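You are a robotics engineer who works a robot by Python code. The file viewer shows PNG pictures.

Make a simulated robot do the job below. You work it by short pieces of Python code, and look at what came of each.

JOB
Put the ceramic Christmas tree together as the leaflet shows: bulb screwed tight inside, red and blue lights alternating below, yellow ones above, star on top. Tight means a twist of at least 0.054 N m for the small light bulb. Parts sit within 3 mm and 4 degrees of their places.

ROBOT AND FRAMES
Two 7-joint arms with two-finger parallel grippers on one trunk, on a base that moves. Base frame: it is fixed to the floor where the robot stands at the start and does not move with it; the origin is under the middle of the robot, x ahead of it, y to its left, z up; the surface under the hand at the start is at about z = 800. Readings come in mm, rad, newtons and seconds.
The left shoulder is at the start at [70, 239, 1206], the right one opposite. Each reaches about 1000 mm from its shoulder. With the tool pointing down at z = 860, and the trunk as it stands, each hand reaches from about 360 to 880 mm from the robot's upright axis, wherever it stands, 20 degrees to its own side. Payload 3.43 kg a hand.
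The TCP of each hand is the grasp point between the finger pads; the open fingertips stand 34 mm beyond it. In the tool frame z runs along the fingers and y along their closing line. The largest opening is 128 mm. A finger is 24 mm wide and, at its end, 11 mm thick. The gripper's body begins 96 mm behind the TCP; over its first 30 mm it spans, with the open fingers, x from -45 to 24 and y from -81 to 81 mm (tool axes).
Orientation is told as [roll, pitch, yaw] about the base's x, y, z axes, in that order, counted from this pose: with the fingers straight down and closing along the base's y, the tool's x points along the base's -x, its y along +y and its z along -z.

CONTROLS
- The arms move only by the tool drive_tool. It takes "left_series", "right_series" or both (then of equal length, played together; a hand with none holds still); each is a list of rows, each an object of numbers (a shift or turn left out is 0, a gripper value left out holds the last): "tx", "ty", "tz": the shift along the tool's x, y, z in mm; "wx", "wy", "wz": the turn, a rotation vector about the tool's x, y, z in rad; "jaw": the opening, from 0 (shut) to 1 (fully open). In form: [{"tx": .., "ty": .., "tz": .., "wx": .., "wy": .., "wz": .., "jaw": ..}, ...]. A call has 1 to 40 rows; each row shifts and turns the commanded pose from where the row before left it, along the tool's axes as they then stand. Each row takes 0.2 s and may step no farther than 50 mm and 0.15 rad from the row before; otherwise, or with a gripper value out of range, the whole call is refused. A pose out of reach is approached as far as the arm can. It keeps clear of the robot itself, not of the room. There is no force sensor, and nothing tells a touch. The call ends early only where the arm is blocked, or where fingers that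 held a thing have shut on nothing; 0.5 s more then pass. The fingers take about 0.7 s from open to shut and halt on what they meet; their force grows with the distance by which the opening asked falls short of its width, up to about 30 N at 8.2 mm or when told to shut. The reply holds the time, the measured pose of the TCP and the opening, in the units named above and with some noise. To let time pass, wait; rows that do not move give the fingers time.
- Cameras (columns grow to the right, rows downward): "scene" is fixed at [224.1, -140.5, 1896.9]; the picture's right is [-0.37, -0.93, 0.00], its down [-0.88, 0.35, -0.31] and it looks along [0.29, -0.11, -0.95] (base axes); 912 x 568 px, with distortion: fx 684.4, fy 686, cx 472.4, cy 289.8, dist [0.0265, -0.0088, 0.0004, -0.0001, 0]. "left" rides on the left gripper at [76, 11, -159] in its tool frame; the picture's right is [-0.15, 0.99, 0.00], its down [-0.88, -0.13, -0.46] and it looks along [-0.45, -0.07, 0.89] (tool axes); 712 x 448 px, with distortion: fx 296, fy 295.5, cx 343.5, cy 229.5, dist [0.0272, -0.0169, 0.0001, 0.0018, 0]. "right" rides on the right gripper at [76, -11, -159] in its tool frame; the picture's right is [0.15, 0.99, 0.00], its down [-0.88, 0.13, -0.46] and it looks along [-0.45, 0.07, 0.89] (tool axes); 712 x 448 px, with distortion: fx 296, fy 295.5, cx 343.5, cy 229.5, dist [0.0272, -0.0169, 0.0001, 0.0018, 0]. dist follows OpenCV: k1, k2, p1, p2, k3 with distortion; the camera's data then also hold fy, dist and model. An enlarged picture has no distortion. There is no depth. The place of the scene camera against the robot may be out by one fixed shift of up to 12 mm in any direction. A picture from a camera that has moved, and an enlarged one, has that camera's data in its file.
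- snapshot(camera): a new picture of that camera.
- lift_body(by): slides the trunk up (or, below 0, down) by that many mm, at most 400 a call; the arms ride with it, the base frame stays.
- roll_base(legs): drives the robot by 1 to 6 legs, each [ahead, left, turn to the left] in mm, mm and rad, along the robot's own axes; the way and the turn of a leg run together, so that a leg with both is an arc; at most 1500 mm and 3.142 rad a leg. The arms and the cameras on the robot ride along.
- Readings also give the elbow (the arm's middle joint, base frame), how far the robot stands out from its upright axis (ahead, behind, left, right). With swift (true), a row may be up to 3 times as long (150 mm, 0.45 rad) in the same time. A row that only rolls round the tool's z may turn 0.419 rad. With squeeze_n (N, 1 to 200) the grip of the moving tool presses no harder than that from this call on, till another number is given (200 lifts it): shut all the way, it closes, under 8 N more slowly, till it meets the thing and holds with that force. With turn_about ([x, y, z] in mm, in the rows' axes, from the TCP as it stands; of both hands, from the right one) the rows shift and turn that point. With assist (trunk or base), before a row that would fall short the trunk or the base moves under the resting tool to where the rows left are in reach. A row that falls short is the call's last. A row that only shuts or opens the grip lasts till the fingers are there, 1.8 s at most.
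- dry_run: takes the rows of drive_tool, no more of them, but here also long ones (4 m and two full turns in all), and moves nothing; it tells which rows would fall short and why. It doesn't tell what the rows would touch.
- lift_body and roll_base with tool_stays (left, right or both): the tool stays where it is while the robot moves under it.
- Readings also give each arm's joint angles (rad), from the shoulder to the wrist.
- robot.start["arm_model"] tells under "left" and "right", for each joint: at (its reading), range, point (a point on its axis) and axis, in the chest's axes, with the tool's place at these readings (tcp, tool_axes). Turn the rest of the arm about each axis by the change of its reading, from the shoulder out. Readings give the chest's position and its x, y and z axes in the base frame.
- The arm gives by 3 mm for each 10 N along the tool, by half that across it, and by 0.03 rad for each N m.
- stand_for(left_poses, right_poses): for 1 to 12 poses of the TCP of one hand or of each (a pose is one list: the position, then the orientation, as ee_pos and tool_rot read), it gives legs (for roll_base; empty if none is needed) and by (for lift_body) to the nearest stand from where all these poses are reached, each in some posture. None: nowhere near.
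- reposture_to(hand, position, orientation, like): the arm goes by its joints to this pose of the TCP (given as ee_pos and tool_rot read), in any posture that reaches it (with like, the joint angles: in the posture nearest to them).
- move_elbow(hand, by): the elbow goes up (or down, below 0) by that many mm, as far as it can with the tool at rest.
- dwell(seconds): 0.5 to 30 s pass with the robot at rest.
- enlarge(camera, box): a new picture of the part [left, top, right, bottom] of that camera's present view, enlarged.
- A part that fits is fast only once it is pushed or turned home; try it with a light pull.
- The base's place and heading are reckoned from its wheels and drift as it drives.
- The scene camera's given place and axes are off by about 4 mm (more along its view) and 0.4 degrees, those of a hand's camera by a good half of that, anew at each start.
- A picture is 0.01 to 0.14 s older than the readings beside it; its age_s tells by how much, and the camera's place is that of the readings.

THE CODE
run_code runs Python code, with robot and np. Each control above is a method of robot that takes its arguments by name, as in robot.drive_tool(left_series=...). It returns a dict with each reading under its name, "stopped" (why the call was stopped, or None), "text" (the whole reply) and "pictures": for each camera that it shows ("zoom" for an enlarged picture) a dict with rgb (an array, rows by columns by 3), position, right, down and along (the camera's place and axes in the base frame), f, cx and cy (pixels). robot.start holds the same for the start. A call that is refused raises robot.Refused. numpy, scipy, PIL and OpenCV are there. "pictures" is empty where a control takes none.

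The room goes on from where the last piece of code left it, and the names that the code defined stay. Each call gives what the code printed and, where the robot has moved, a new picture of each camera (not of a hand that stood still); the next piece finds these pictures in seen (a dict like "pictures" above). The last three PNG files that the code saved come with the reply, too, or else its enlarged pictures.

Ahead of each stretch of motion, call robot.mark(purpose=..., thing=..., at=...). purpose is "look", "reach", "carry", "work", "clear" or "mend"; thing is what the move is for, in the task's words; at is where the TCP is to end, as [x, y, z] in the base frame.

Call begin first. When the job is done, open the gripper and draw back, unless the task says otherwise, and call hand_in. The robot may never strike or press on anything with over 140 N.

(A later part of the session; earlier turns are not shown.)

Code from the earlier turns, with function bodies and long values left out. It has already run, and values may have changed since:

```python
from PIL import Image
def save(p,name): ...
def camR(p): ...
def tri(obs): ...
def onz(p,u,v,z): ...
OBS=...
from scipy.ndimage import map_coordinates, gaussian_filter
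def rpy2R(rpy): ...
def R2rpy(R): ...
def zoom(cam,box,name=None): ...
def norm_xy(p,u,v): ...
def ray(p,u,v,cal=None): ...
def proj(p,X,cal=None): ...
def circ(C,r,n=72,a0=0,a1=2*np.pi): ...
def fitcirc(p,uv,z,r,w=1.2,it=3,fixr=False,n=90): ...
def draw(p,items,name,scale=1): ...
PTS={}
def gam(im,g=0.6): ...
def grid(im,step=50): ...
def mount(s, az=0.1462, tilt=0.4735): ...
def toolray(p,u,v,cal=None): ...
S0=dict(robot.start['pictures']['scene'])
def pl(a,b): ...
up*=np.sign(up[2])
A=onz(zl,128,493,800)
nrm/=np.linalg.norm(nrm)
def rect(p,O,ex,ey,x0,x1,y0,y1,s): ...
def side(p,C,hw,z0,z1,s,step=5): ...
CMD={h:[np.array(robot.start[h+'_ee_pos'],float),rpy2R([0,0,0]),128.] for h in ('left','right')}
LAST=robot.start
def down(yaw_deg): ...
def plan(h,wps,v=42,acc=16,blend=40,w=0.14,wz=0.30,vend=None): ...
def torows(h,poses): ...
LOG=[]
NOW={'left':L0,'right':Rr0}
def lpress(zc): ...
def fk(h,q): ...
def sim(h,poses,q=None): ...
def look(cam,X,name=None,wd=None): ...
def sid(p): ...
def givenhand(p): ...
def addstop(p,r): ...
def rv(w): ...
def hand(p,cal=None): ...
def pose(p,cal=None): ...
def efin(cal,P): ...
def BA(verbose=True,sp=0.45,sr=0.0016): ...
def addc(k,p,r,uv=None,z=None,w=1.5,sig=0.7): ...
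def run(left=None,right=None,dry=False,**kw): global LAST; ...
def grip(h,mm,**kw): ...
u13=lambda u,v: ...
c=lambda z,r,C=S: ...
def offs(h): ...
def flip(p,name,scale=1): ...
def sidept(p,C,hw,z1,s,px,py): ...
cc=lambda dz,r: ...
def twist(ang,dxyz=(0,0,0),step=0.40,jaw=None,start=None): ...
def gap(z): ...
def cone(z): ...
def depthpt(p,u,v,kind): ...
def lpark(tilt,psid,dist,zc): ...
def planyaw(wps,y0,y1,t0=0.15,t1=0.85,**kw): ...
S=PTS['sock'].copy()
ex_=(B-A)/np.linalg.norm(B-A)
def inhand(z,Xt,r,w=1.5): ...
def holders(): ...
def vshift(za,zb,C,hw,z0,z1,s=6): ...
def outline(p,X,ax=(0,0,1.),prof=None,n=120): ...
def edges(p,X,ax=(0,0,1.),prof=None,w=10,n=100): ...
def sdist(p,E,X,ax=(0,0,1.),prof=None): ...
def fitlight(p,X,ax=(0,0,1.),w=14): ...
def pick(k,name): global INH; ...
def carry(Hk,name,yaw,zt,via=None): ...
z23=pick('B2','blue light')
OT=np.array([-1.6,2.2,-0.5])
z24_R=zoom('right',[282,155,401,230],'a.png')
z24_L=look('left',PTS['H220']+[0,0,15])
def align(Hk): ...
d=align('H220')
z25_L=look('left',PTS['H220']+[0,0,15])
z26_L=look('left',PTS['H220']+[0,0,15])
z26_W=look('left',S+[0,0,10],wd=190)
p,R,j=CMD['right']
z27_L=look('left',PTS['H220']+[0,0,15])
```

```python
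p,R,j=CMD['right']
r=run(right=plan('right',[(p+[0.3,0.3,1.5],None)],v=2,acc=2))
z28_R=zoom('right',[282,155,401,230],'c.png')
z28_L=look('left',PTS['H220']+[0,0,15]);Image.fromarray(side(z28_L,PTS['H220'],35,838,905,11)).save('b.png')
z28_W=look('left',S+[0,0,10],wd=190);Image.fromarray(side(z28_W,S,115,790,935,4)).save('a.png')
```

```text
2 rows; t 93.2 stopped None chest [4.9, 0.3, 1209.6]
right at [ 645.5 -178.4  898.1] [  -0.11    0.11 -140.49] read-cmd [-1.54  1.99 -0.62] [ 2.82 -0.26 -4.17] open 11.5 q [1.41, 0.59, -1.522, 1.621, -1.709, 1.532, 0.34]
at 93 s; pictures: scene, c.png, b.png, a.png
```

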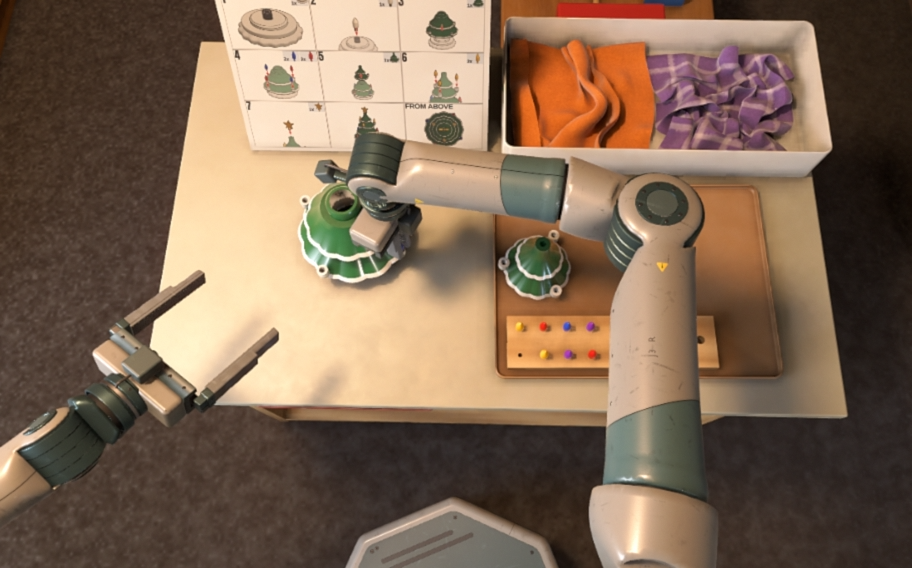

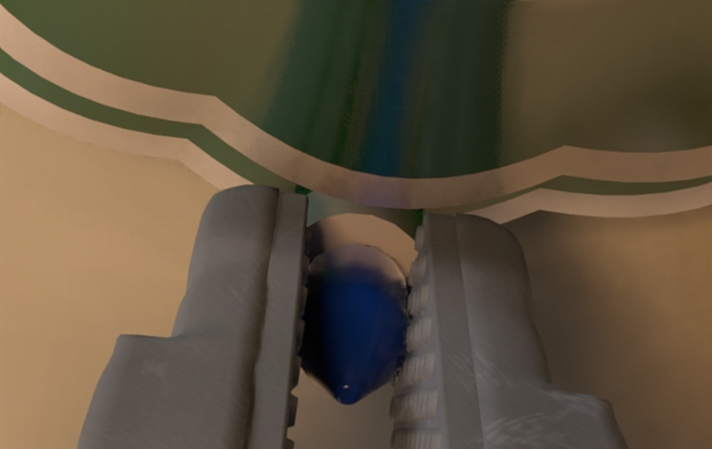

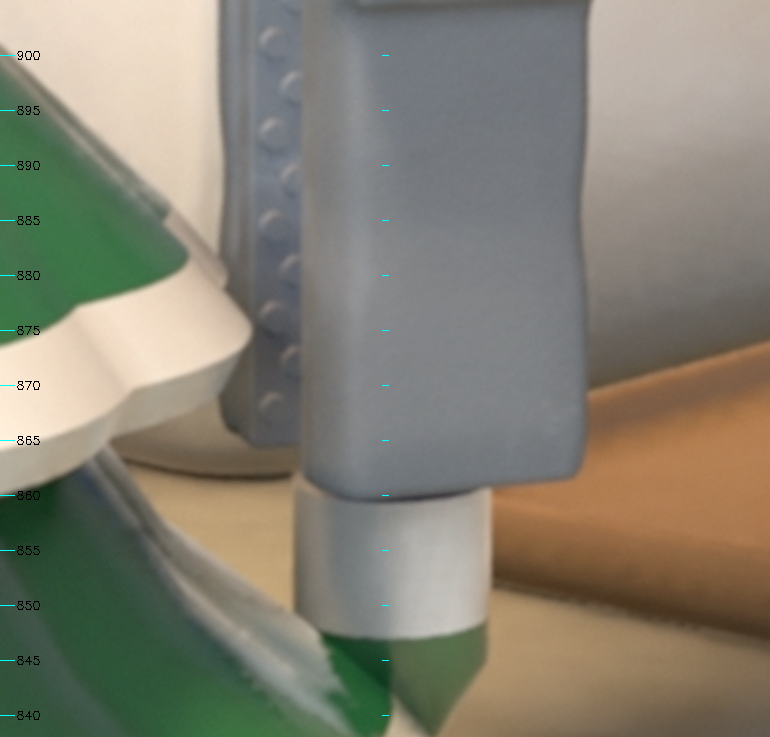

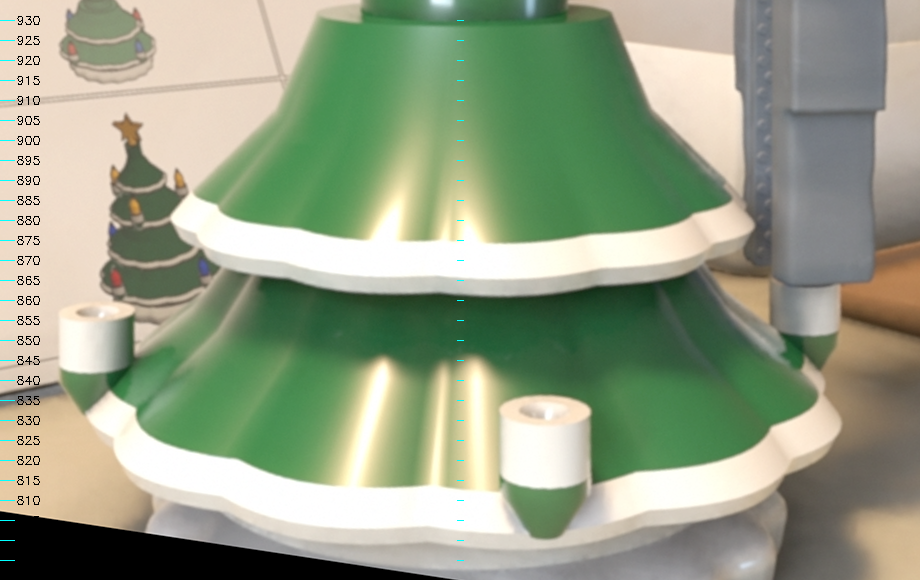

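```python
zf1=zoom('scene',[450,42,500,74]);zf2=zoom('scene',[270,40,325,75])
def lpt(p,u,v):
    o,d=ray(p,u,v);X=o+d*((A-o)@nrm)/(d@nrm);return (X-A)@ex_,(X-A)@up
x,y=lpt(S0,476,56);a=rect(zf1,A,ex_,up,x-12,x+12,y-13,y+13,24)
x,y=lpt(S0,308,55);b=rect(zf2,A,ex_,up,x-12,x+12,y-13,y+13,24)
Image.fromarray(np.hstack([a,b])).save('a.png')
zf3=zoom('scene',[325,100,410,153]);x,y=lpt(S0,367,127);Image.fromarray(rect(zf3,A,ex_,up,x-35,x+35,y-42,y+42,11)).save('b.png')
for k in ('H130','H310'): addc(k,look('right',PTS[k]),9.05,w=2.5)
P23=[l for l in LOG if l[0]=='right' and sid(l[2])==sid(z23)][0][2]
for k,rr in (('up_a',9.05),('up_b',9.05)):
    q=fitcirc(P23,proj(P23,PTS[k]),PTS[k][2],rr,w=2.2,it=3);print(k,q,proj(P23,PTS[k]))
print(proj(z23,PTS['blk1']))
OBS['blk1'].append((z23,131,134))
BA(['H220','blk1'],sp=0.7,sr=0.002)
t,R=hand(z23)
for zt in (33,34.5,36,37,38.5):
    X,fr=fitlight(z23,t+R@np.array([-0.4+(37-zt)*0.4,0,zt]),w=6);E=edges(z23,X,w=4);E=E[abs(E[:,0]-352)<38];s_=sdist(z23,E,X);print(zt,R.T@(X-t),fr,np.median(s_[E[:,1]<250]),np.median(s_[E[:,1]>280]))
```

```text
circle H130 right [361.2  141.64] r 8.99 0.03 0.96
circle H310 right [365.84 220.53] r 8.98 0.03 0.84
up_a (array([518.88, 238.67]), np.float64(9.30679230671954), 0.17652043993086863, 0.6111111111111112) [517.62 239.24]
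up_b (array([598.7 ,  79.39]), np.float64(9.20567732551866), 0.1302534168130176, 0.7333333333333333) [597.28  80.16]
[124.5  136.15]
scene [-5.55  2.3   5.59] [ 0.13  0.12 -0.04] sd [1.51 1.79 1.04]
left [ 0.51 -0.92 -1.17] [ 0.12 -0.04  0.06] sd [0.37 0.4  0.58]
right [ 1.67 -2.37  5.51] [ 0.2  -0.03  0.09] sd [0.28 0.33 0.54]
fin [-0.11  0.03 -0.23] [-0.  0.  0.] sd [0.09 0.15 0.39]
 stop left 65.5 -read [ 0.41  0.41 -0.5 ] [1.33 0.02 1.12] -given [ 0.67  0.8  -0.51] [ 0.53 -1.23  1.55]
 stop right 79.1 -read [0.34 0.16 0.68] [ 1.74 -0.06  0.68] -given [ 0.76 -2.16  1.29] [0.38 1.79 1.15]
 stop left 79.1 -read [ 0.06 -0.86 -0.94] [ 0.1   0.56 -1.39] -given [ 1.26 -0.51 -0.92] [ 0.08  2.69 -0.54]
 stop right 83.5 -read [ 0.24 -1.    0.15] [-0.64 -0.23 -0.71] -given [ 1.47 -2.48 -1.63] [-0.17 -0.82  0.19]
 stop right 85.4 -read [-0.42  0.26  0.09] [0.1  0.13 0.06] -given [ 2.31 -1.73 -0.65] [-0.28  1.89 -0.27]
 stop right 93.2 -read [-0.49 -0.06 -0.18] [-0.11  0.23  1.74] -given [-0.64 -1.2  -0.52] [0.46 0.66 0.37]
blk1 [ 408.86 -271.35  818.45] sd [0.35 0.35 0.83] [1.0, 1.8, 0.8, 0.8, 0.4]
H220 [ 645.3  -178.03  861.14] sd [0.33 0.32 0.65] [0.2, 0.3, 0.3]
cost 54.2 198
33 [ 1.09 -0.08 33.  ] 0.47 -0.33319225476343206 -1.333333333333325
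34.5 [ 0.52 -0.08 34.5 ] 0.54 -0.33323896817065446 -0.4999998095617997
36 [-0.05 -0.02 36.  ] 0.58 -3.552713678800501e-15 0.49999906222048196
37 [-0.44  0.02 37.  ] 0.64 0.0 0.6666666666666643
38.5 [-1.    0.06 38.5 ] 0.59 0.33319808813467944 1.8312730522970213
at 93 s; pictures: a.png, b.png
```

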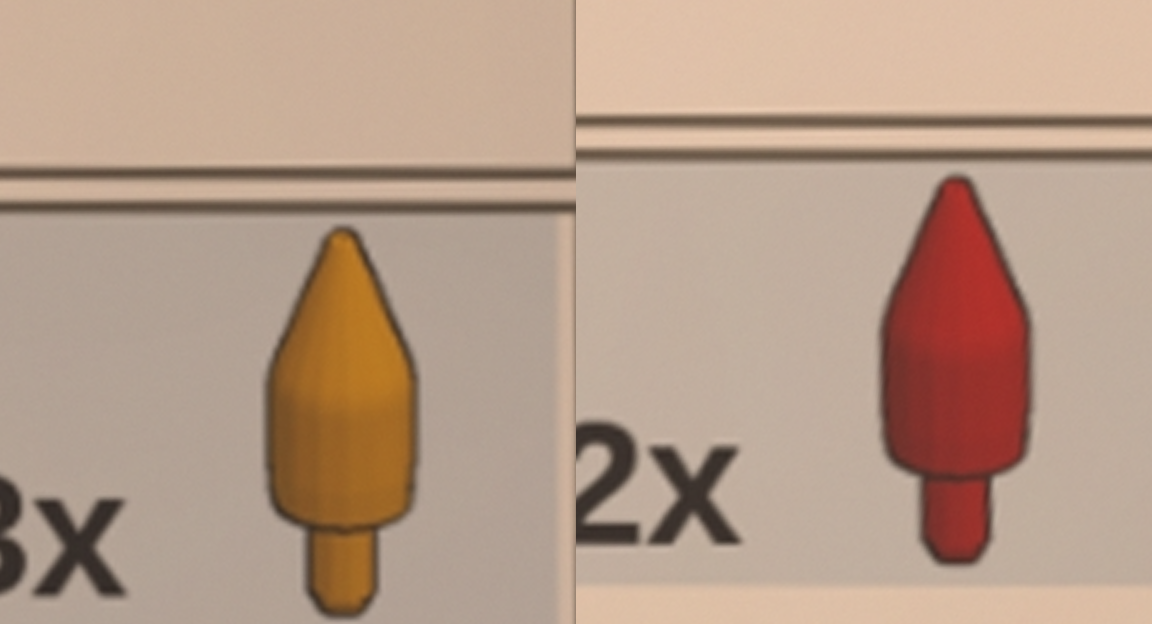

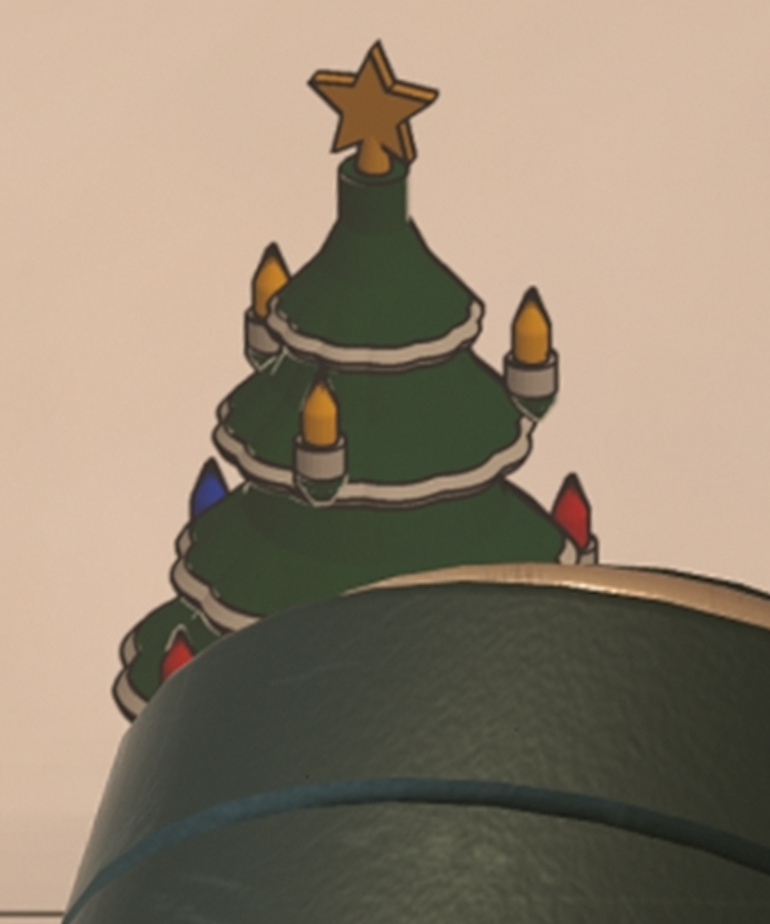

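```python
def ftip(z,Hk='H220'):
    im=side(z,PTS[Hk],35,838,905,11).astype(float);f=lambda g,i:i+0.5*(g[i-1]-g[i+1])/(g[i-1]-2*g[i]+g[i+1])
    a=im[:,520:560,0].mean(1);g=np.gradient(gaussian_filter(a,1.5));i=200+np.argmax(g[200:530])
    b=im[:,400:450,2].mean(1);g2=np.gradient(gaussian_filter(b,1.5));k=600+np.argmin(g2[600:690])
    c=im[:,650:700,1].mean(1);g3=np.gradient(gaussian_filter(c,1.5));m=585+np.argmax(g3[585:650])
    return 'finger above holder band %.2f, holder vs background %.2f'%((f(g2,k)-f(g,i))/11/1.042,(f(g3,m)-f(g2,k))/11)
for z in (z24_L,z25_L,z26_L,z27_L,z28_L): print(ftip(z))
p,R,j=CMD['right']
r=run(right=[(p,R,20.),(p+[0,0,1.3],R,20.)])
z29_R=zoom('right',[282,155,401,230],'a.png');print(ftip(look('left',PTS['H220']+[0,0,15])))
p,R,j=CMD['right']
r=grip('right',0)
r=run(right=plan('right',[(p+[0,0,13],None)],v=7,acc=5))
z30_L=look('left',PTS['H220']+[0,0,15]);print(ftip(z30_L));Image.fromarray(side(z30_L,PTS['H220'],35,838,905,11)).save('b.png')
r=run(right=plan('right',[(p+[0,0,-5.7],None)],v=5,acc=4,vend=1.2))
z31_L=look('left',PTS['H220']+[0,0,15]);print(ftip(z31_L));Image.fromarray(side(z31_L,PTS['H220'],35,838,905,11)).save('c.png')
z31_R=zoom('right',[282,155,401,230])
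```

```text
finger above holder band 33.44, holder vs background -1.39
finger above holder band 13.08, holder vs background -1.42
finger above holder band 12.38, holder vs background -1.42
finger above holder band 12.46, holder vs background -1.29
finger above holder band 13.42, holder vs background -1.04
2 rows; t 94.2 stopped None chest [4.7, 0.2, 1209.6]
right at [ 646.1 -179.2  899.4] [  -0.11    0.   -140.49] read-cmd [-0.94  1.19 -0.62] [ 1.54  1.28 -4.18] open 19.5 q [1.412, 0.592, -1.52, 1.621, -1.705, 1.536, 0.337]
finger above holder band 14.52, holder vs background -1.30
1 rows; t 94.7 stopped None chest [4.7, 0.3, 1209.6]
right at [ 645.9 -179.5  899.4] [  -0.23    0.   -140.49] read-cmd [-1.14  0.89 -0.62] [ 3.08  2.55 -4.18] open 11.8 q [1.414, 0.592, -1.52, 1.621, -1.703, 1.538, 0.337]
4 rows; t 95.9 stopped None chest [4.8, 0.3, 1209.6]
right at [ 645.1 -178.2  911.2] [  -0.23    0.   -140.49] read-cmd [-1.94  2.19 -1.82] [ 3.08  2.55 -4.18] open 11.8 q [1.429, 0.592, -1.511, 1.627, -1.689, 1.553, 0.342]
finger above holder band 20.25, holder vs background -1.31
7 rows; t 97.4 stopped None chest [2.9, 0.8, 1211.5]
right at [ 643.6 -177.5  898.4] [   0.      0.11 -140.49] read-cmd [-3.44  2.89  4.08] [ 1.28 -1.54 -4.18] open 11.4 q [1.41, 0.588, -1.518, 1.618, -1.709, 1.536, 0.337]
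finger above holder band 15.23, holder vs background -1.31
at 97 s; pictures: scene, a.png, b.png, c.png
```

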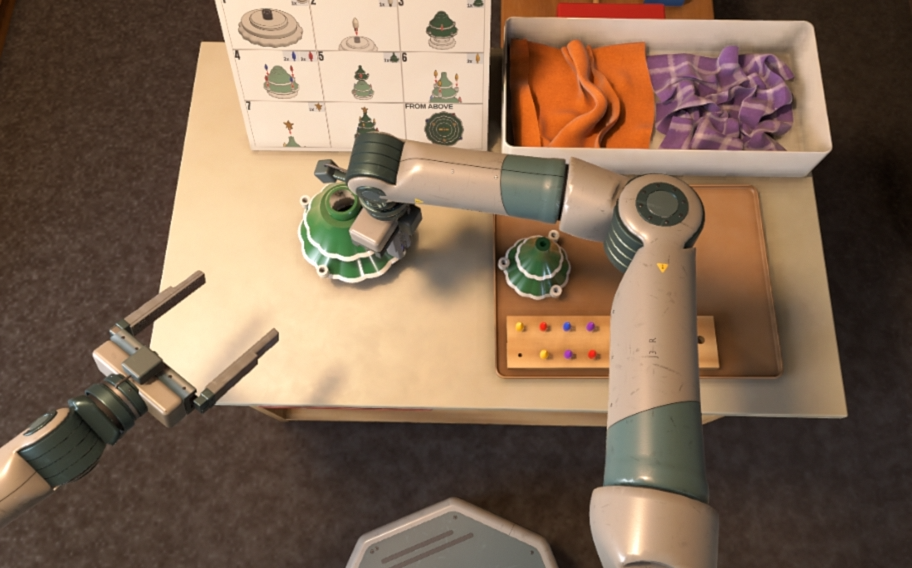

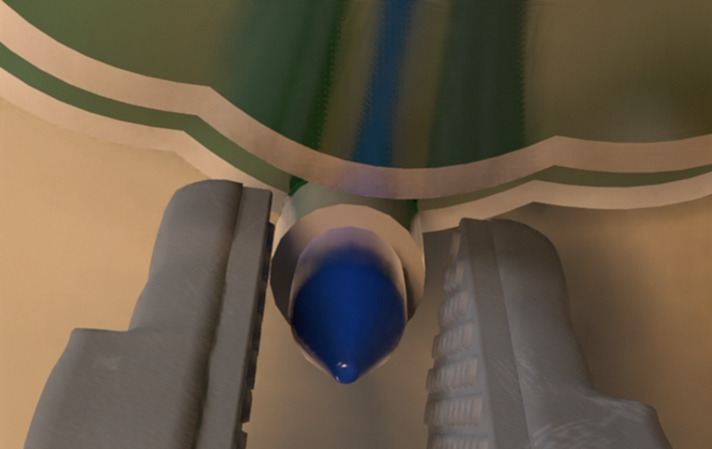

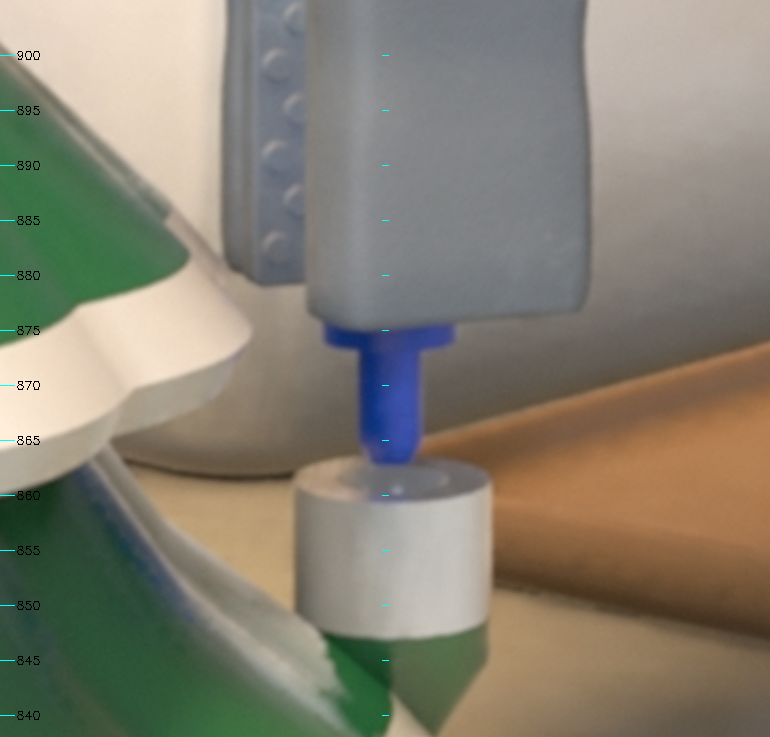

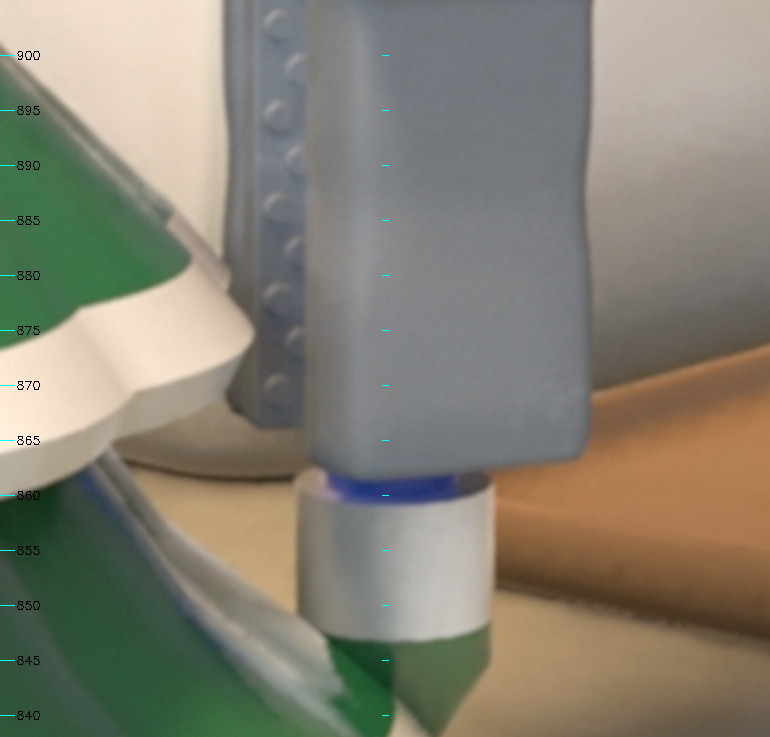

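```python
z31_W=look('left',S+[0,0,10],wd=190);Image.fromarray(side(z31_W,S,115,790,935,4)).save('a.png')
p,R,j=CMD['right']
r=run(right=plan('right',[(p+[0,0,6.6],None)],v=3,acc=2))
z32_L=look('left',PTS['H220']+[0,0,15]);print(ftip(z32_L));Image.fromarray(side(z32_L,PTS['H220'],35,838,905,11)).save('c.png')
```

```text
4 rows; t 98.7 stopped None chest [4.4, 0.7, 1209.2]
right at [ 645.  -178.4  900.6] [  -0.23    0.   -140.49] read-cmd [-2.04  1.99 -0.32] [ 3.08  2.55 -4.18] open 11.4 q [1.412, 0.59, -1.517, 1.621, -1.705, 1.539, 0.339]
finger above holder band 16.56, holder vs background -1.36
at 99 s; pictures: scene, a.png, c.png
```

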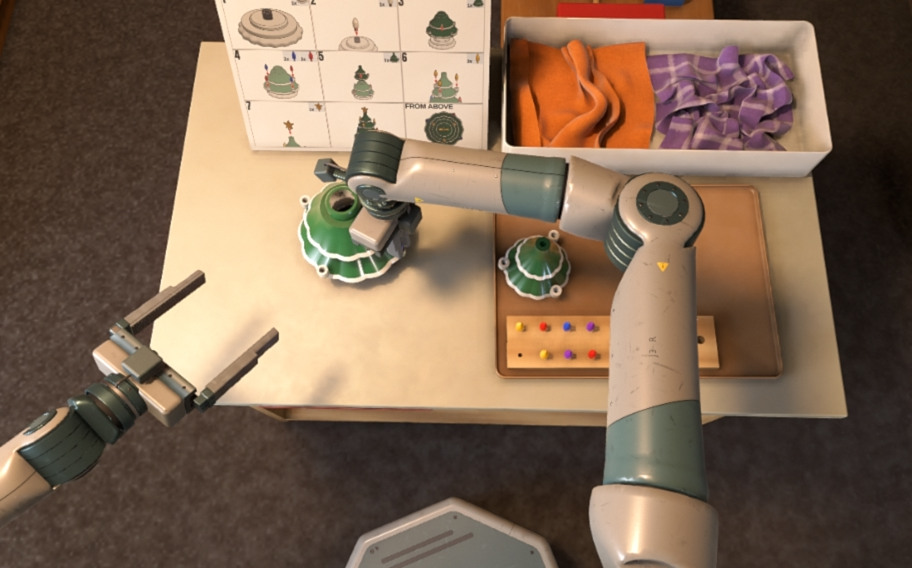

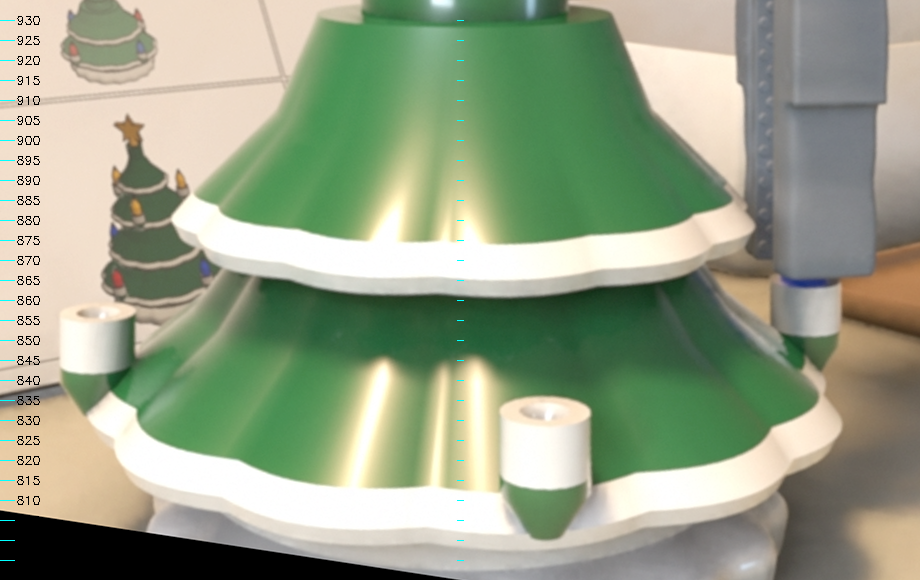

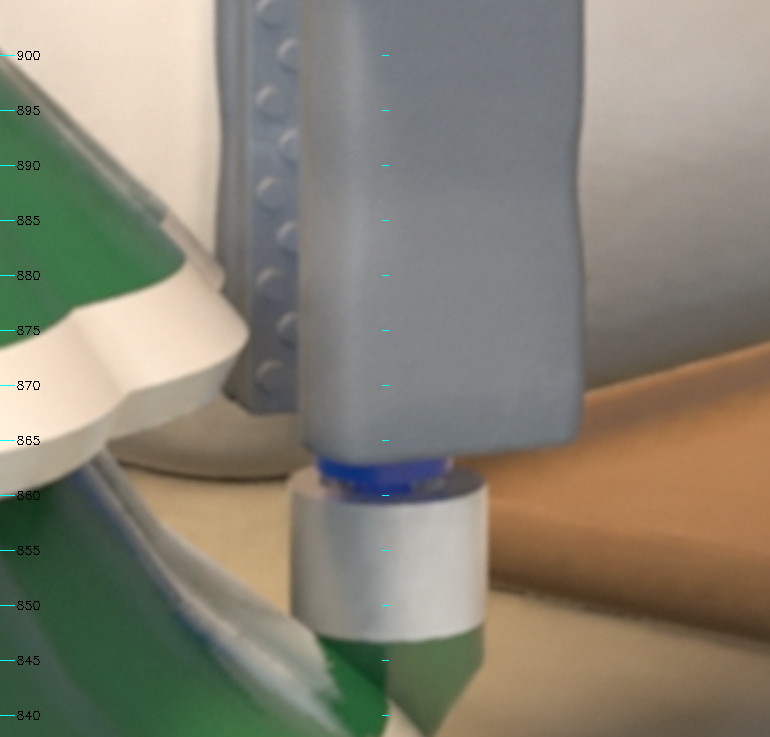

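```python
def findhole(z,Hh,ro=9.02,ri=5.1,rng=2.6):
    if '_g' not in z: z['_g']=gaussian_filter(z['rgb'].astype(float),(1,1,0))
    o,_=pose(z);a0=np.arctan2(o[1]-Hh[1],o[0]-Hh[0]);g=np.arange(-rng,rng+.01,0.1);C=np.stack(np.meshgrid(g,g,[0.],indexing='ij'),-1).reshape(-1,3)+Hh;sc=[]
    for r,lo,hi in ((ro,-42,0),(ro,0,42),(ri,-95,-10),(ri,10,95)):
        a=a0+np.radians(np.linspace(lo,hi,20));e=np.stack([np.cos(a),np.sin(a),0*a],1);I=[]
        for dr in (-0.2,0.2):
            q=proj(z,C[:,None]+e*(r+dr));I.append(np.sqrt(4+np.stack([map_coordinates(z['_g'][...,c],[q[...,1],q[...,0]],order=1) for c in range(3)],-1)))
        sc.append(np.sqrt(np.linalg.norm(I[0]-I[1],axis=-1)).mean(1))
    s=np.log(sc).sum(0);return C[s.argmax()]
def align(Hk,**kw):
    z=zoom('right',[282,155,401,230]);t,R=hand(z);Hh=PTS[Hk];L=t+R@INH
    X,fr=fitlight(z,L,w=6);Y=findhole(z,Hh,**kw)
    print('light moved in hand',R.T@(X-L),fr,'hole-model',Y-Hh,'hole-light',Y-L)
    draw(z,[circ(Y,5.1,24),circ(Y,9,36),np.r_[L[:2],Hh[2]]],'a.png')
    return Y-L
Y=findhole(z24_R,PTS['H220']);print(Y-PTS['H220']);draw(z24_R,[circ(Y,5.1,24),circ(Y,9,36)],'b.png')
p,R,j=CMD['right']
r=run(right=plan('right',[(p+[0,0,-3.2],None)],v=2,acc=2))
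def goto_light(k,name,yaw,zt,last):
    Lp=PTS[k];p,R,j=CMD['right']
    robot.mark(purpose='clear',thing=last,at=hand(NOW['right'])[0].tolist())
    grip('right',26)
    robot.mark(purpose='reach',thing=name,at=[float(Lp[0]),float(Lp[1]),857.])
    path=plan('right',[([p[0],p[1],zt],None),(np.array([Lp[0],Lp[1],zt])-OT,down(yaw)),(np.array([Lp[0],Lp[1],888])-OT,None)],blend=[min(35,zt-p[2]-32),min(90,zt-888-10)],acc=12,vend=8)
    r=run(right=path,dry=True);assert r['text'].startswith('every row')
    return run(right=path)
r=goto_light('B1','blue light',-140.25,965,'blue light')
z33_L=look('left',PTS['H220']+[0,0,15]);Image.fromarray(side(z33_L,PTS['H220'],35,838,905,11)).save('c.png')
look('right',PTS['B1']+[0,0,-12],'a.png')
```

```text
[0.4 0.5 0. ]
3 rows; t 99.5 stopped None chest [3.8, 1.0, 1208.9]
right at [ 644.8 -178.7  899.1] [  -0.11    0.   -140.49] read-cmd [-2.24  1.69  1.38] [ 1.54  1.28 -4.18] open 11.4 q [1.41, 0.588, -1.518, 1.618, -1.707, 1.538, 0.337]
1 rows; t 100.3 stopped None chest [5.0, -1.3, 1210.2]
right at [ 644.5 -178.9  896.3] [  -0.11   -0.11 -140.43] read-cmd [-2.54  1.49 -1.42] [ 0.26  2.82 -3.18] open 26.6 q [1.407, 0.59, -1.52, 1.62, -1.709, 1.536, 0.339]
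14 rows every row is in reach
14 rows; t 104.1 stopped None chest [3.4, -0.6, 1209.6]
right at [ 433.  -383.9  887.8] [  -0.17   -0.11 -140.43] read-cmd [-2.28  2.53 -0.7 ] [ 1.03  3.45 -3.18] open 26.6 q [1.314, 1.288, -1.538, 2.25, -1.761, 1.449, 0.283]
at 104 s; pictures: scene, right, b.png, c.png, a.png
```

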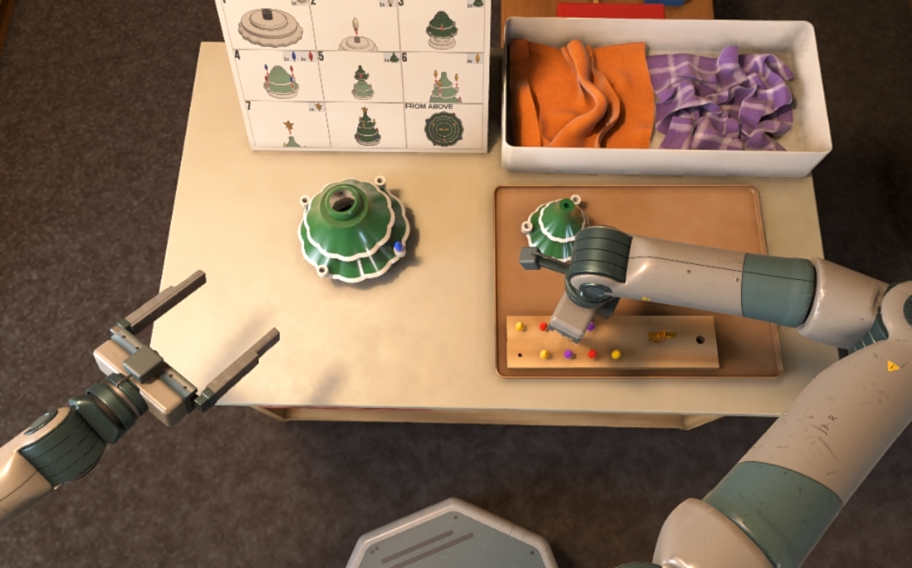

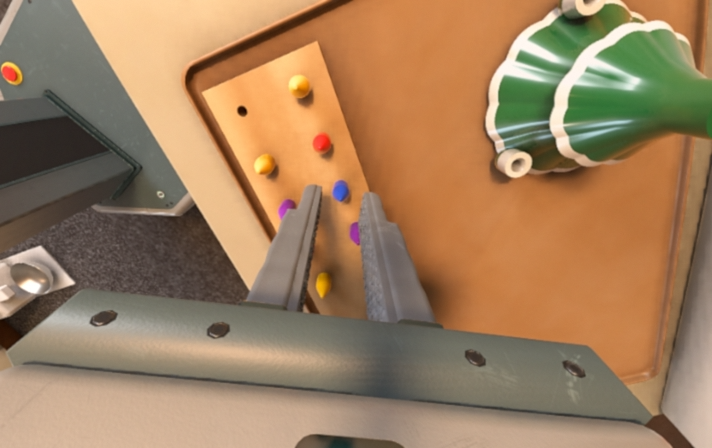

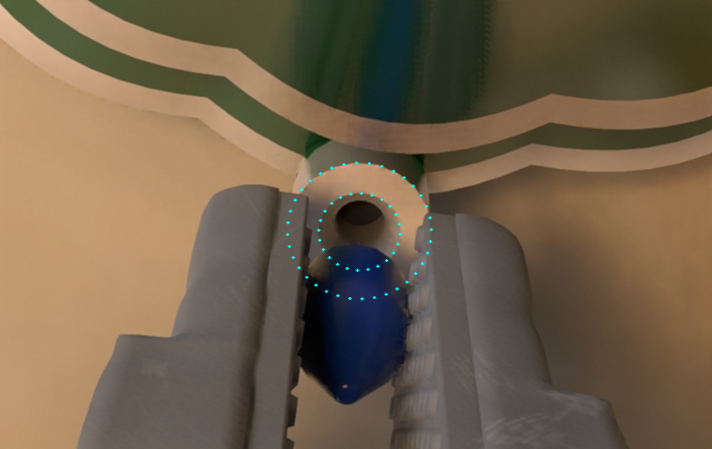

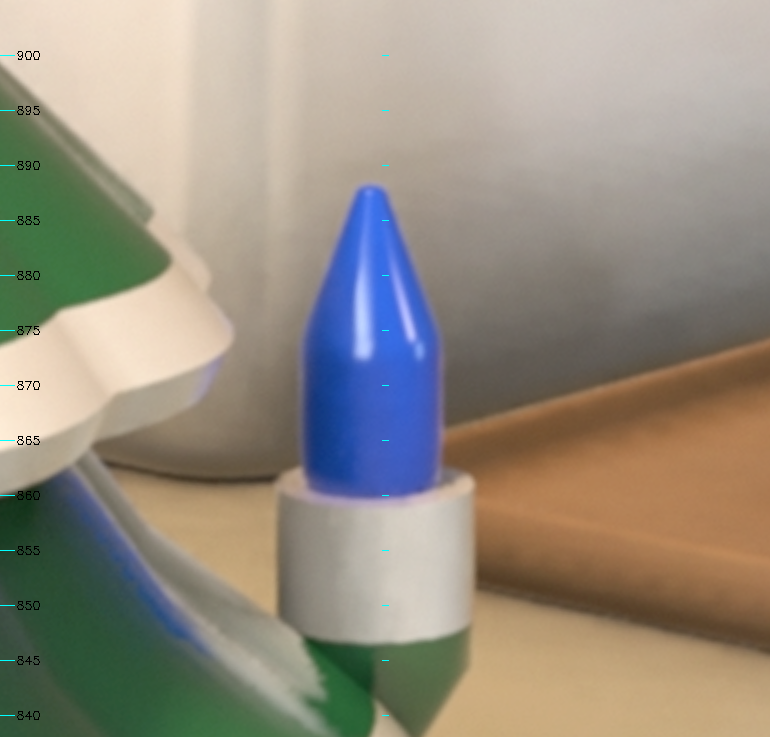

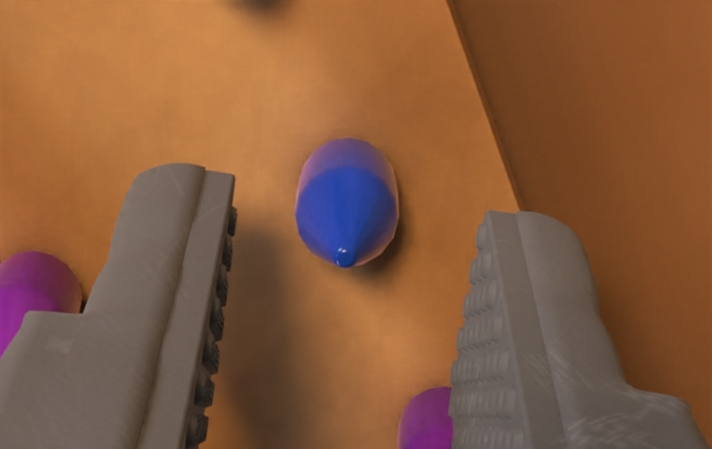

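```python
Sn=dict(robot.snapshot(camera='scene')['pictures']['scene']);Sn['cam']='scene'
z34_S=zoom('scene',[485,178,637,273],'a.png')
U0=PTS['up_top'].copy()
keep=list(CMD['right']);CMD['right']=list(LOG[-2][1]);p=CMD['right'][0];Lp=PTS['B1']
path=plan('right',[([p[0],p[1],965],None),(np.array([Lp[0],Lp[1],965])-OT,down(-140.25)),(np.array([Lp[0],Lp[1],888])-OT,None)],blend=[min(35,965-p[2]-32),67],acc=12,vend=8);CMD['right']=keep
for q in path: print(q[0],'tips z',round(q[0][2]-34),'from tier axis',round(np.linalg.norm((q[0]-U0)[:2])))
print([ (l[6]) for l in LOG[-2:]],LAST['right_elbow'],LAST['robot x, y, heading'])
print(onz(Sn,567,205,913.2),onz(Sn,527,227,832.4),onz(Sn,576,199,832.4))
z=look('scene',S+[0,0,30],wd=190)
for k in ('H130','H310','H40'): q=fitcirc(z,proj(z,PTS[k]),PTS[k][2],9.05,w=2);print(k,onz(z,*q[0],PTS[k][2])-PTS[k],q[3])
Image.fromarray(np.clip(3*abs(Sn['rgb'].astype(int)-S0['rgb'].astype(int)),0,255).astype(np.uint8)).save('b.png')
```

```text
[ 647.04 -180.39  904.19] tips z 870 from tier axis 225
[ 647.04 -180.39  922.39] tips z 888 from tier axis 225
[ 643.45 -183.88  951.47] tips z 917 from tier axis 220
[ 617.93 -208.71  965.07] tips z 931 from tier axis 188
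[ 588.16 -237.68  965.14] tips z 931 from tier axis 151
[ 558.39 -266.65  965.21] tips z 931 from tier axis 117
[ 528.62 -295.61  965.28] tips z 931 from tier axis 91
[ 498.85 -324.58  965.35] tips z 931 from tier axis 78
[ 469.35 -353.27  963.75] tips z 930 from tier axis 86
[ 446.94 -375.08  948.24] tips z 914 from tier axis 104
[ 437.51 -384.26  924.26] tips z 890 from tier axis 113
[ 435.39 -386.32  904.69] tips z 871 from tier axis 115
[ 435.28 -386.43  892.68] tips z 859 from tier axis 115
[ 435.28 -386.43  888.5 ] tips z 854 from tier axis 115
[[1.407, 0.59, -1.52, 1.62, -1.709, 1.536, 0.339], [1.314, 1.288, -1.538, 2.25, -1.761, 1.449, 0.283]] [216.5, -639.2, 1169.0] [-3.3, 0.7, 0.001]
[ 595.88 -444.69  913.2 ] [ 614.49 -391.47  832.4 ] [ 630.98 -489.04  832.4 ]
H130 [-0.05 -0.13  0.  ] 0.8777777777777778
H310 [-0.02  0.1   0.  ] 0.9666666666666667
H40 [-0.03 -0.01  0.  ] 0.7666666666666667
at 104 s; pictures: a.png, b.png
```

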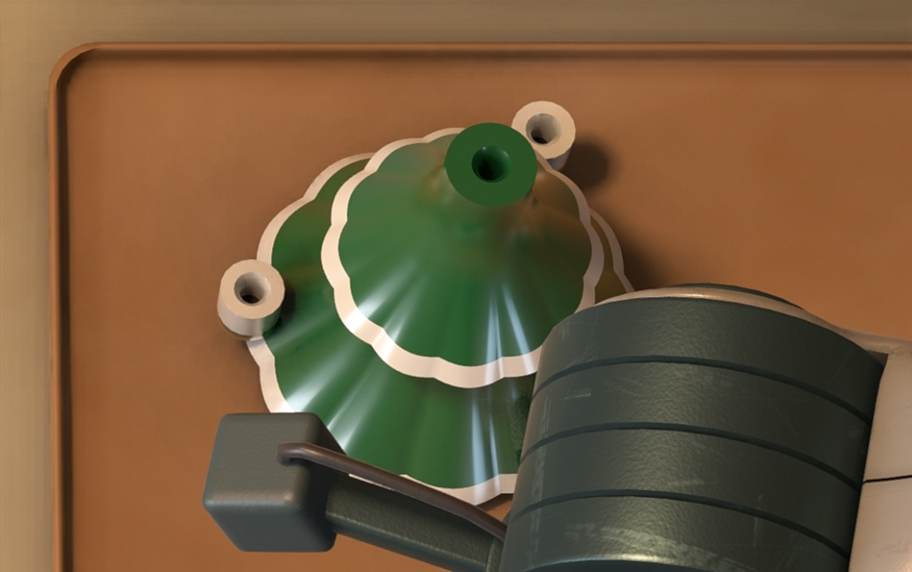

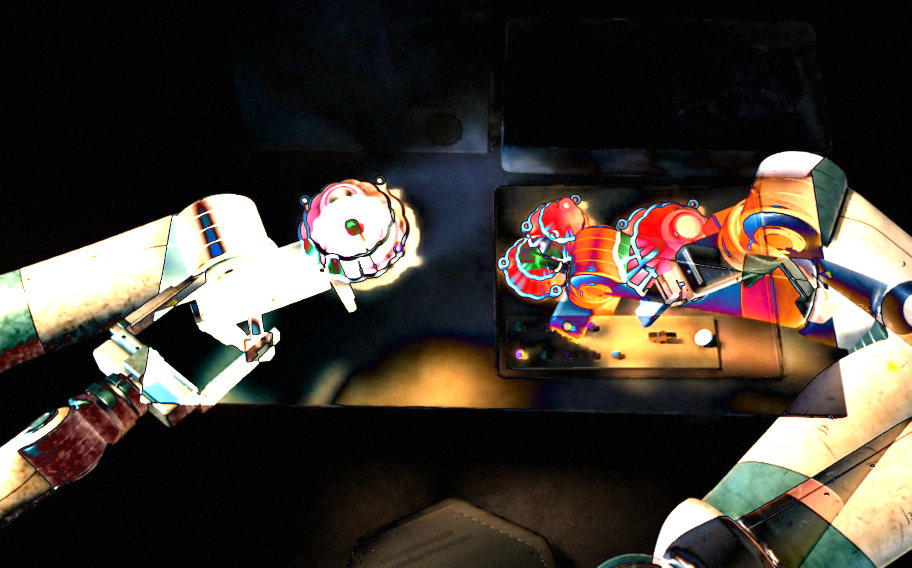

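```python
ZB=820.5
def pick(k,name):
    global INH
    Lp=PTS[k];z=look('right',Lp+[0,0,-12]);X,fr=fitlight(z,np.r_[Lp[:2],ZB]);t,R=hand(z);print('light',X,fr,'hand',t)
    assert fr>0.5 and np.linalg.norm(X[:2]-t[:2])<5
    p,Rc,j=CMD['right'];d=np.r_[X[:2],857.5]-t
    run(right=plan('right',[(p+d*[1,1,0.5],None),(p+d,None)],v=14,acc=8,vend=4,blend=8))
    z=look('right',Lp+[0,0,-12]);X,fr=fitlight(z,X);t,R=hand(z);x=R.T@(X-t);print('in tool',x,fr)
    assert abs(x[0])<2.5 and abs(x[1])<2.5
    r=grip('right',0,squeeze_n=20)
    z=zoom('right',[282,165,401,240]);t,R=hand(z);X,fr=fitlight(z,t+R@(x*[1,0,1]),w=8);INH=R.T@(X-t);print('held',INH,fr);INH[1]=0
    assert 9<r['right_opening']<14
    return z
PTS['U']=onz(Sn,567,205,913.2);OBS['U']=[];addc('U',z34_S,12,w=2)
for k,uv in (('Ub',(251,288)),('Uc',(544,130))): PTS[k]=onz(z34_S,*uv,832.4);OBS[k]=[];addc(k,z34_S,9.05,w=1.5)
z35=pick('B1','blue light');save(z35,'c.png')
OT=np.array([-1.9,2.2,-0.3])
r=carry('H40','blue light',-140.25,1022)
d=align('H40')
z36_L=look('left',PTS['H40']+[0,0,15]);Image.fromarray(side(z36_L,PTS['H40'],35,838,905,11)).save('b.png')
```

```text
circle U scene [490.88 164.16] r 11.9 0.05 0.94
circle Ub scene [252.19 288.5 ] r 9.11 0.07 0.91
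circle Uc scene [543.12 129.43] r 9.11 0.06 0.78
light [ 433.47 -382.89  820.5 ] 0.88 hand [ 433.  -383.9  887.8]
5 rows; t 105.4 stopped None chest [3.5, -0.5, 1209.6]
right at [ 433.3 -382.6  857.1] [  -0.17   -0.11 -140.43] read-cmd [-2.45  2.82 -1.1 ] [ 1.03  3.45 -3.18] open 26.6 q [1.255, 1.269, -1.56, 2.225, -1.824, 1.398, 0.286]
in tool [-0.48  1.09 36.6 ] 0.89
1 rows; t 106.5 stopped None chest [3.4, -0.5, 1209.6]
right at [ 433.1 -382.7  857.4] [   0.      0.   -140.43] read-cmd [-2.65  2.72 -0.8 ] [ 0.    0.   -3.18] open 11.8 q [1.253, 1.271, -1.56, 2.229, -1.827, 1.398, 0.29]
held [-0.07 -0.1  36.6 ] 0.66
22 rows every row is in reach
22 rows; t 112.0 stopped None chest [6.4, 0.4, 1210.7]
right at [783.1 -62.2 914.8] [   0.17   -0.06 -140.43] read-cmd [-2.44  2.86 -2.23] [-2.95 -1.14 -3.17] open 11.8 q [1.471, 0.105, -1.508, 0.792, -1.681, 1.534, -0.003]
light moved in hand [ 0.13 -0.21 -0.  ] 0.68 hole-model [-0.1  0.8  0. ] hole-light [  0.39   0.24 -17.07]
at 112 s; pictures: scene, right, c.png, a.png, b.png
```

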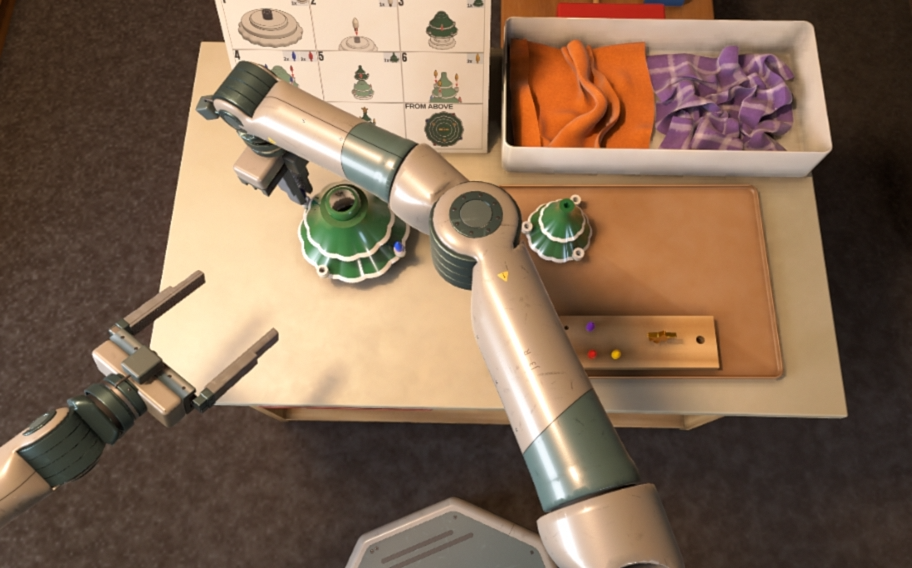

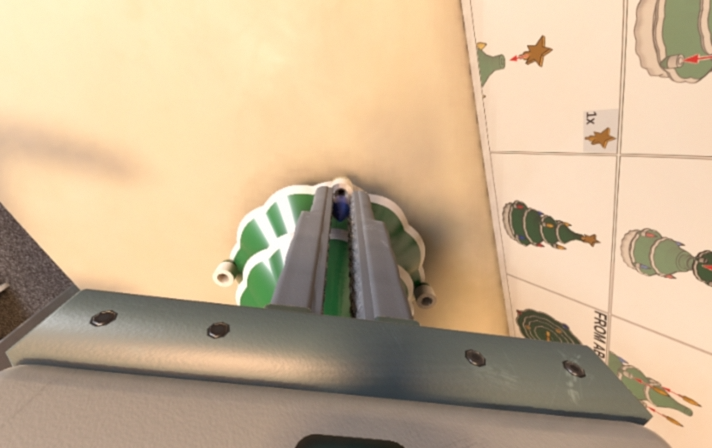

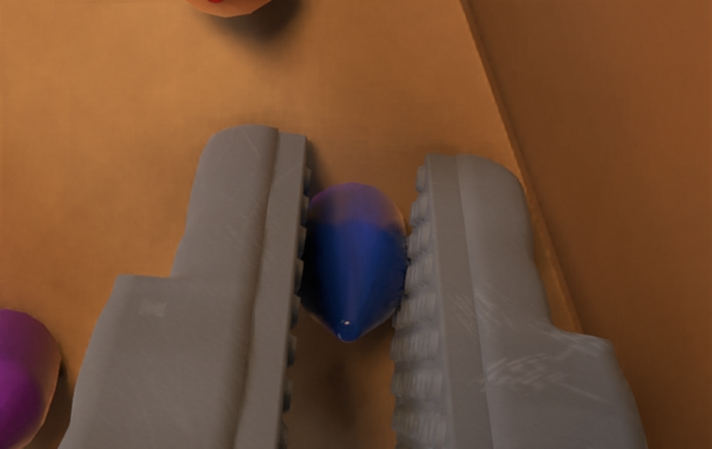

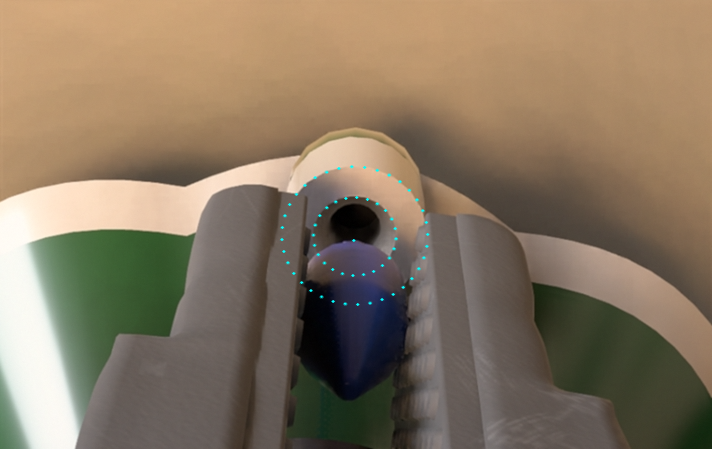

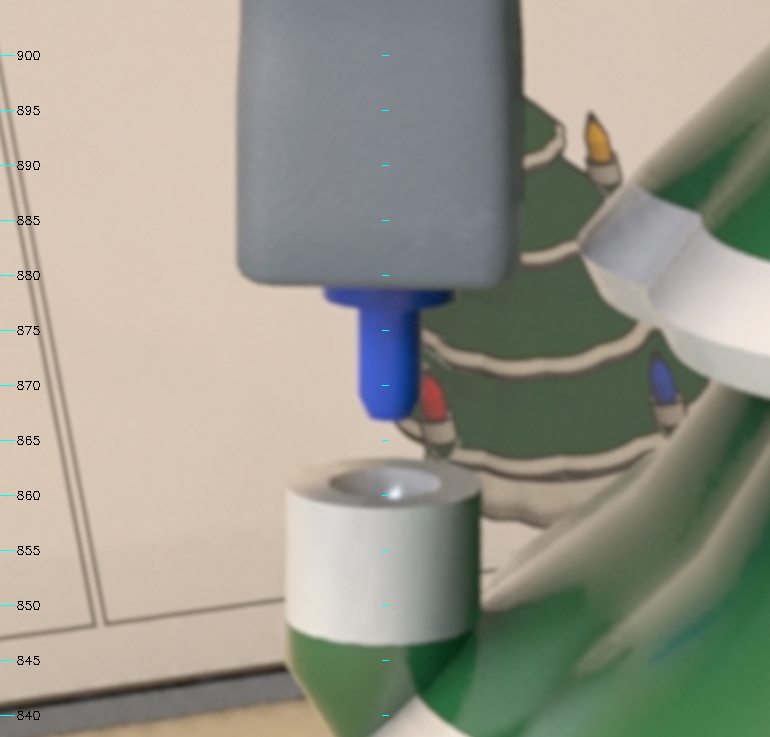

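```python
def insert(d,over=2.6):
    p,R,j=CMD['right'];z0=hand(NOW['right'])[0][2]
    r=run(right=plan('right',[(p+[d[0],d[1],-5.5],None),(p+d+[0,0,-over],None)],v=6,acc=3,vend=1.5,blend=3))
    dz=hand(NOW['right'])[0][2]-z0;print('went',round(dz,1),'expected',round(d[2],1))
    return abs(dz-d[2])<1.6
def check(Hk,name): Image.fromarray(side(look('left',PTS[Hk]+[0,0,12]),PTS[Hk],30,PTS[Hk][2]-20,PTS[Hk][2]+40,9)).save(name)
ok=insert(d);check('H40','b.png')
if ok:
    r=goto_light('R1','red light',-50.25,1012,'blue light')
    check('H40','c.png');look('right',PTS['R1']+[0,0,-12],'a.png')
```

```text
7 rows; t 113.6 stopped None chest [5.9, 0.6, 1210.8]
right at [783.  -63.2 899.4] [   0.06    0.06 -140.43] read-cmd [-2.93  1.62  2.04] [-0.13 -1.41 -3.18] open 11.8 q [1.449, 0.098, -1.515, 0.775, -1.689, 1.51, -0.014]
went -15.4 expected -17.1
at 114 s; pictures: scene, right, b.png
```

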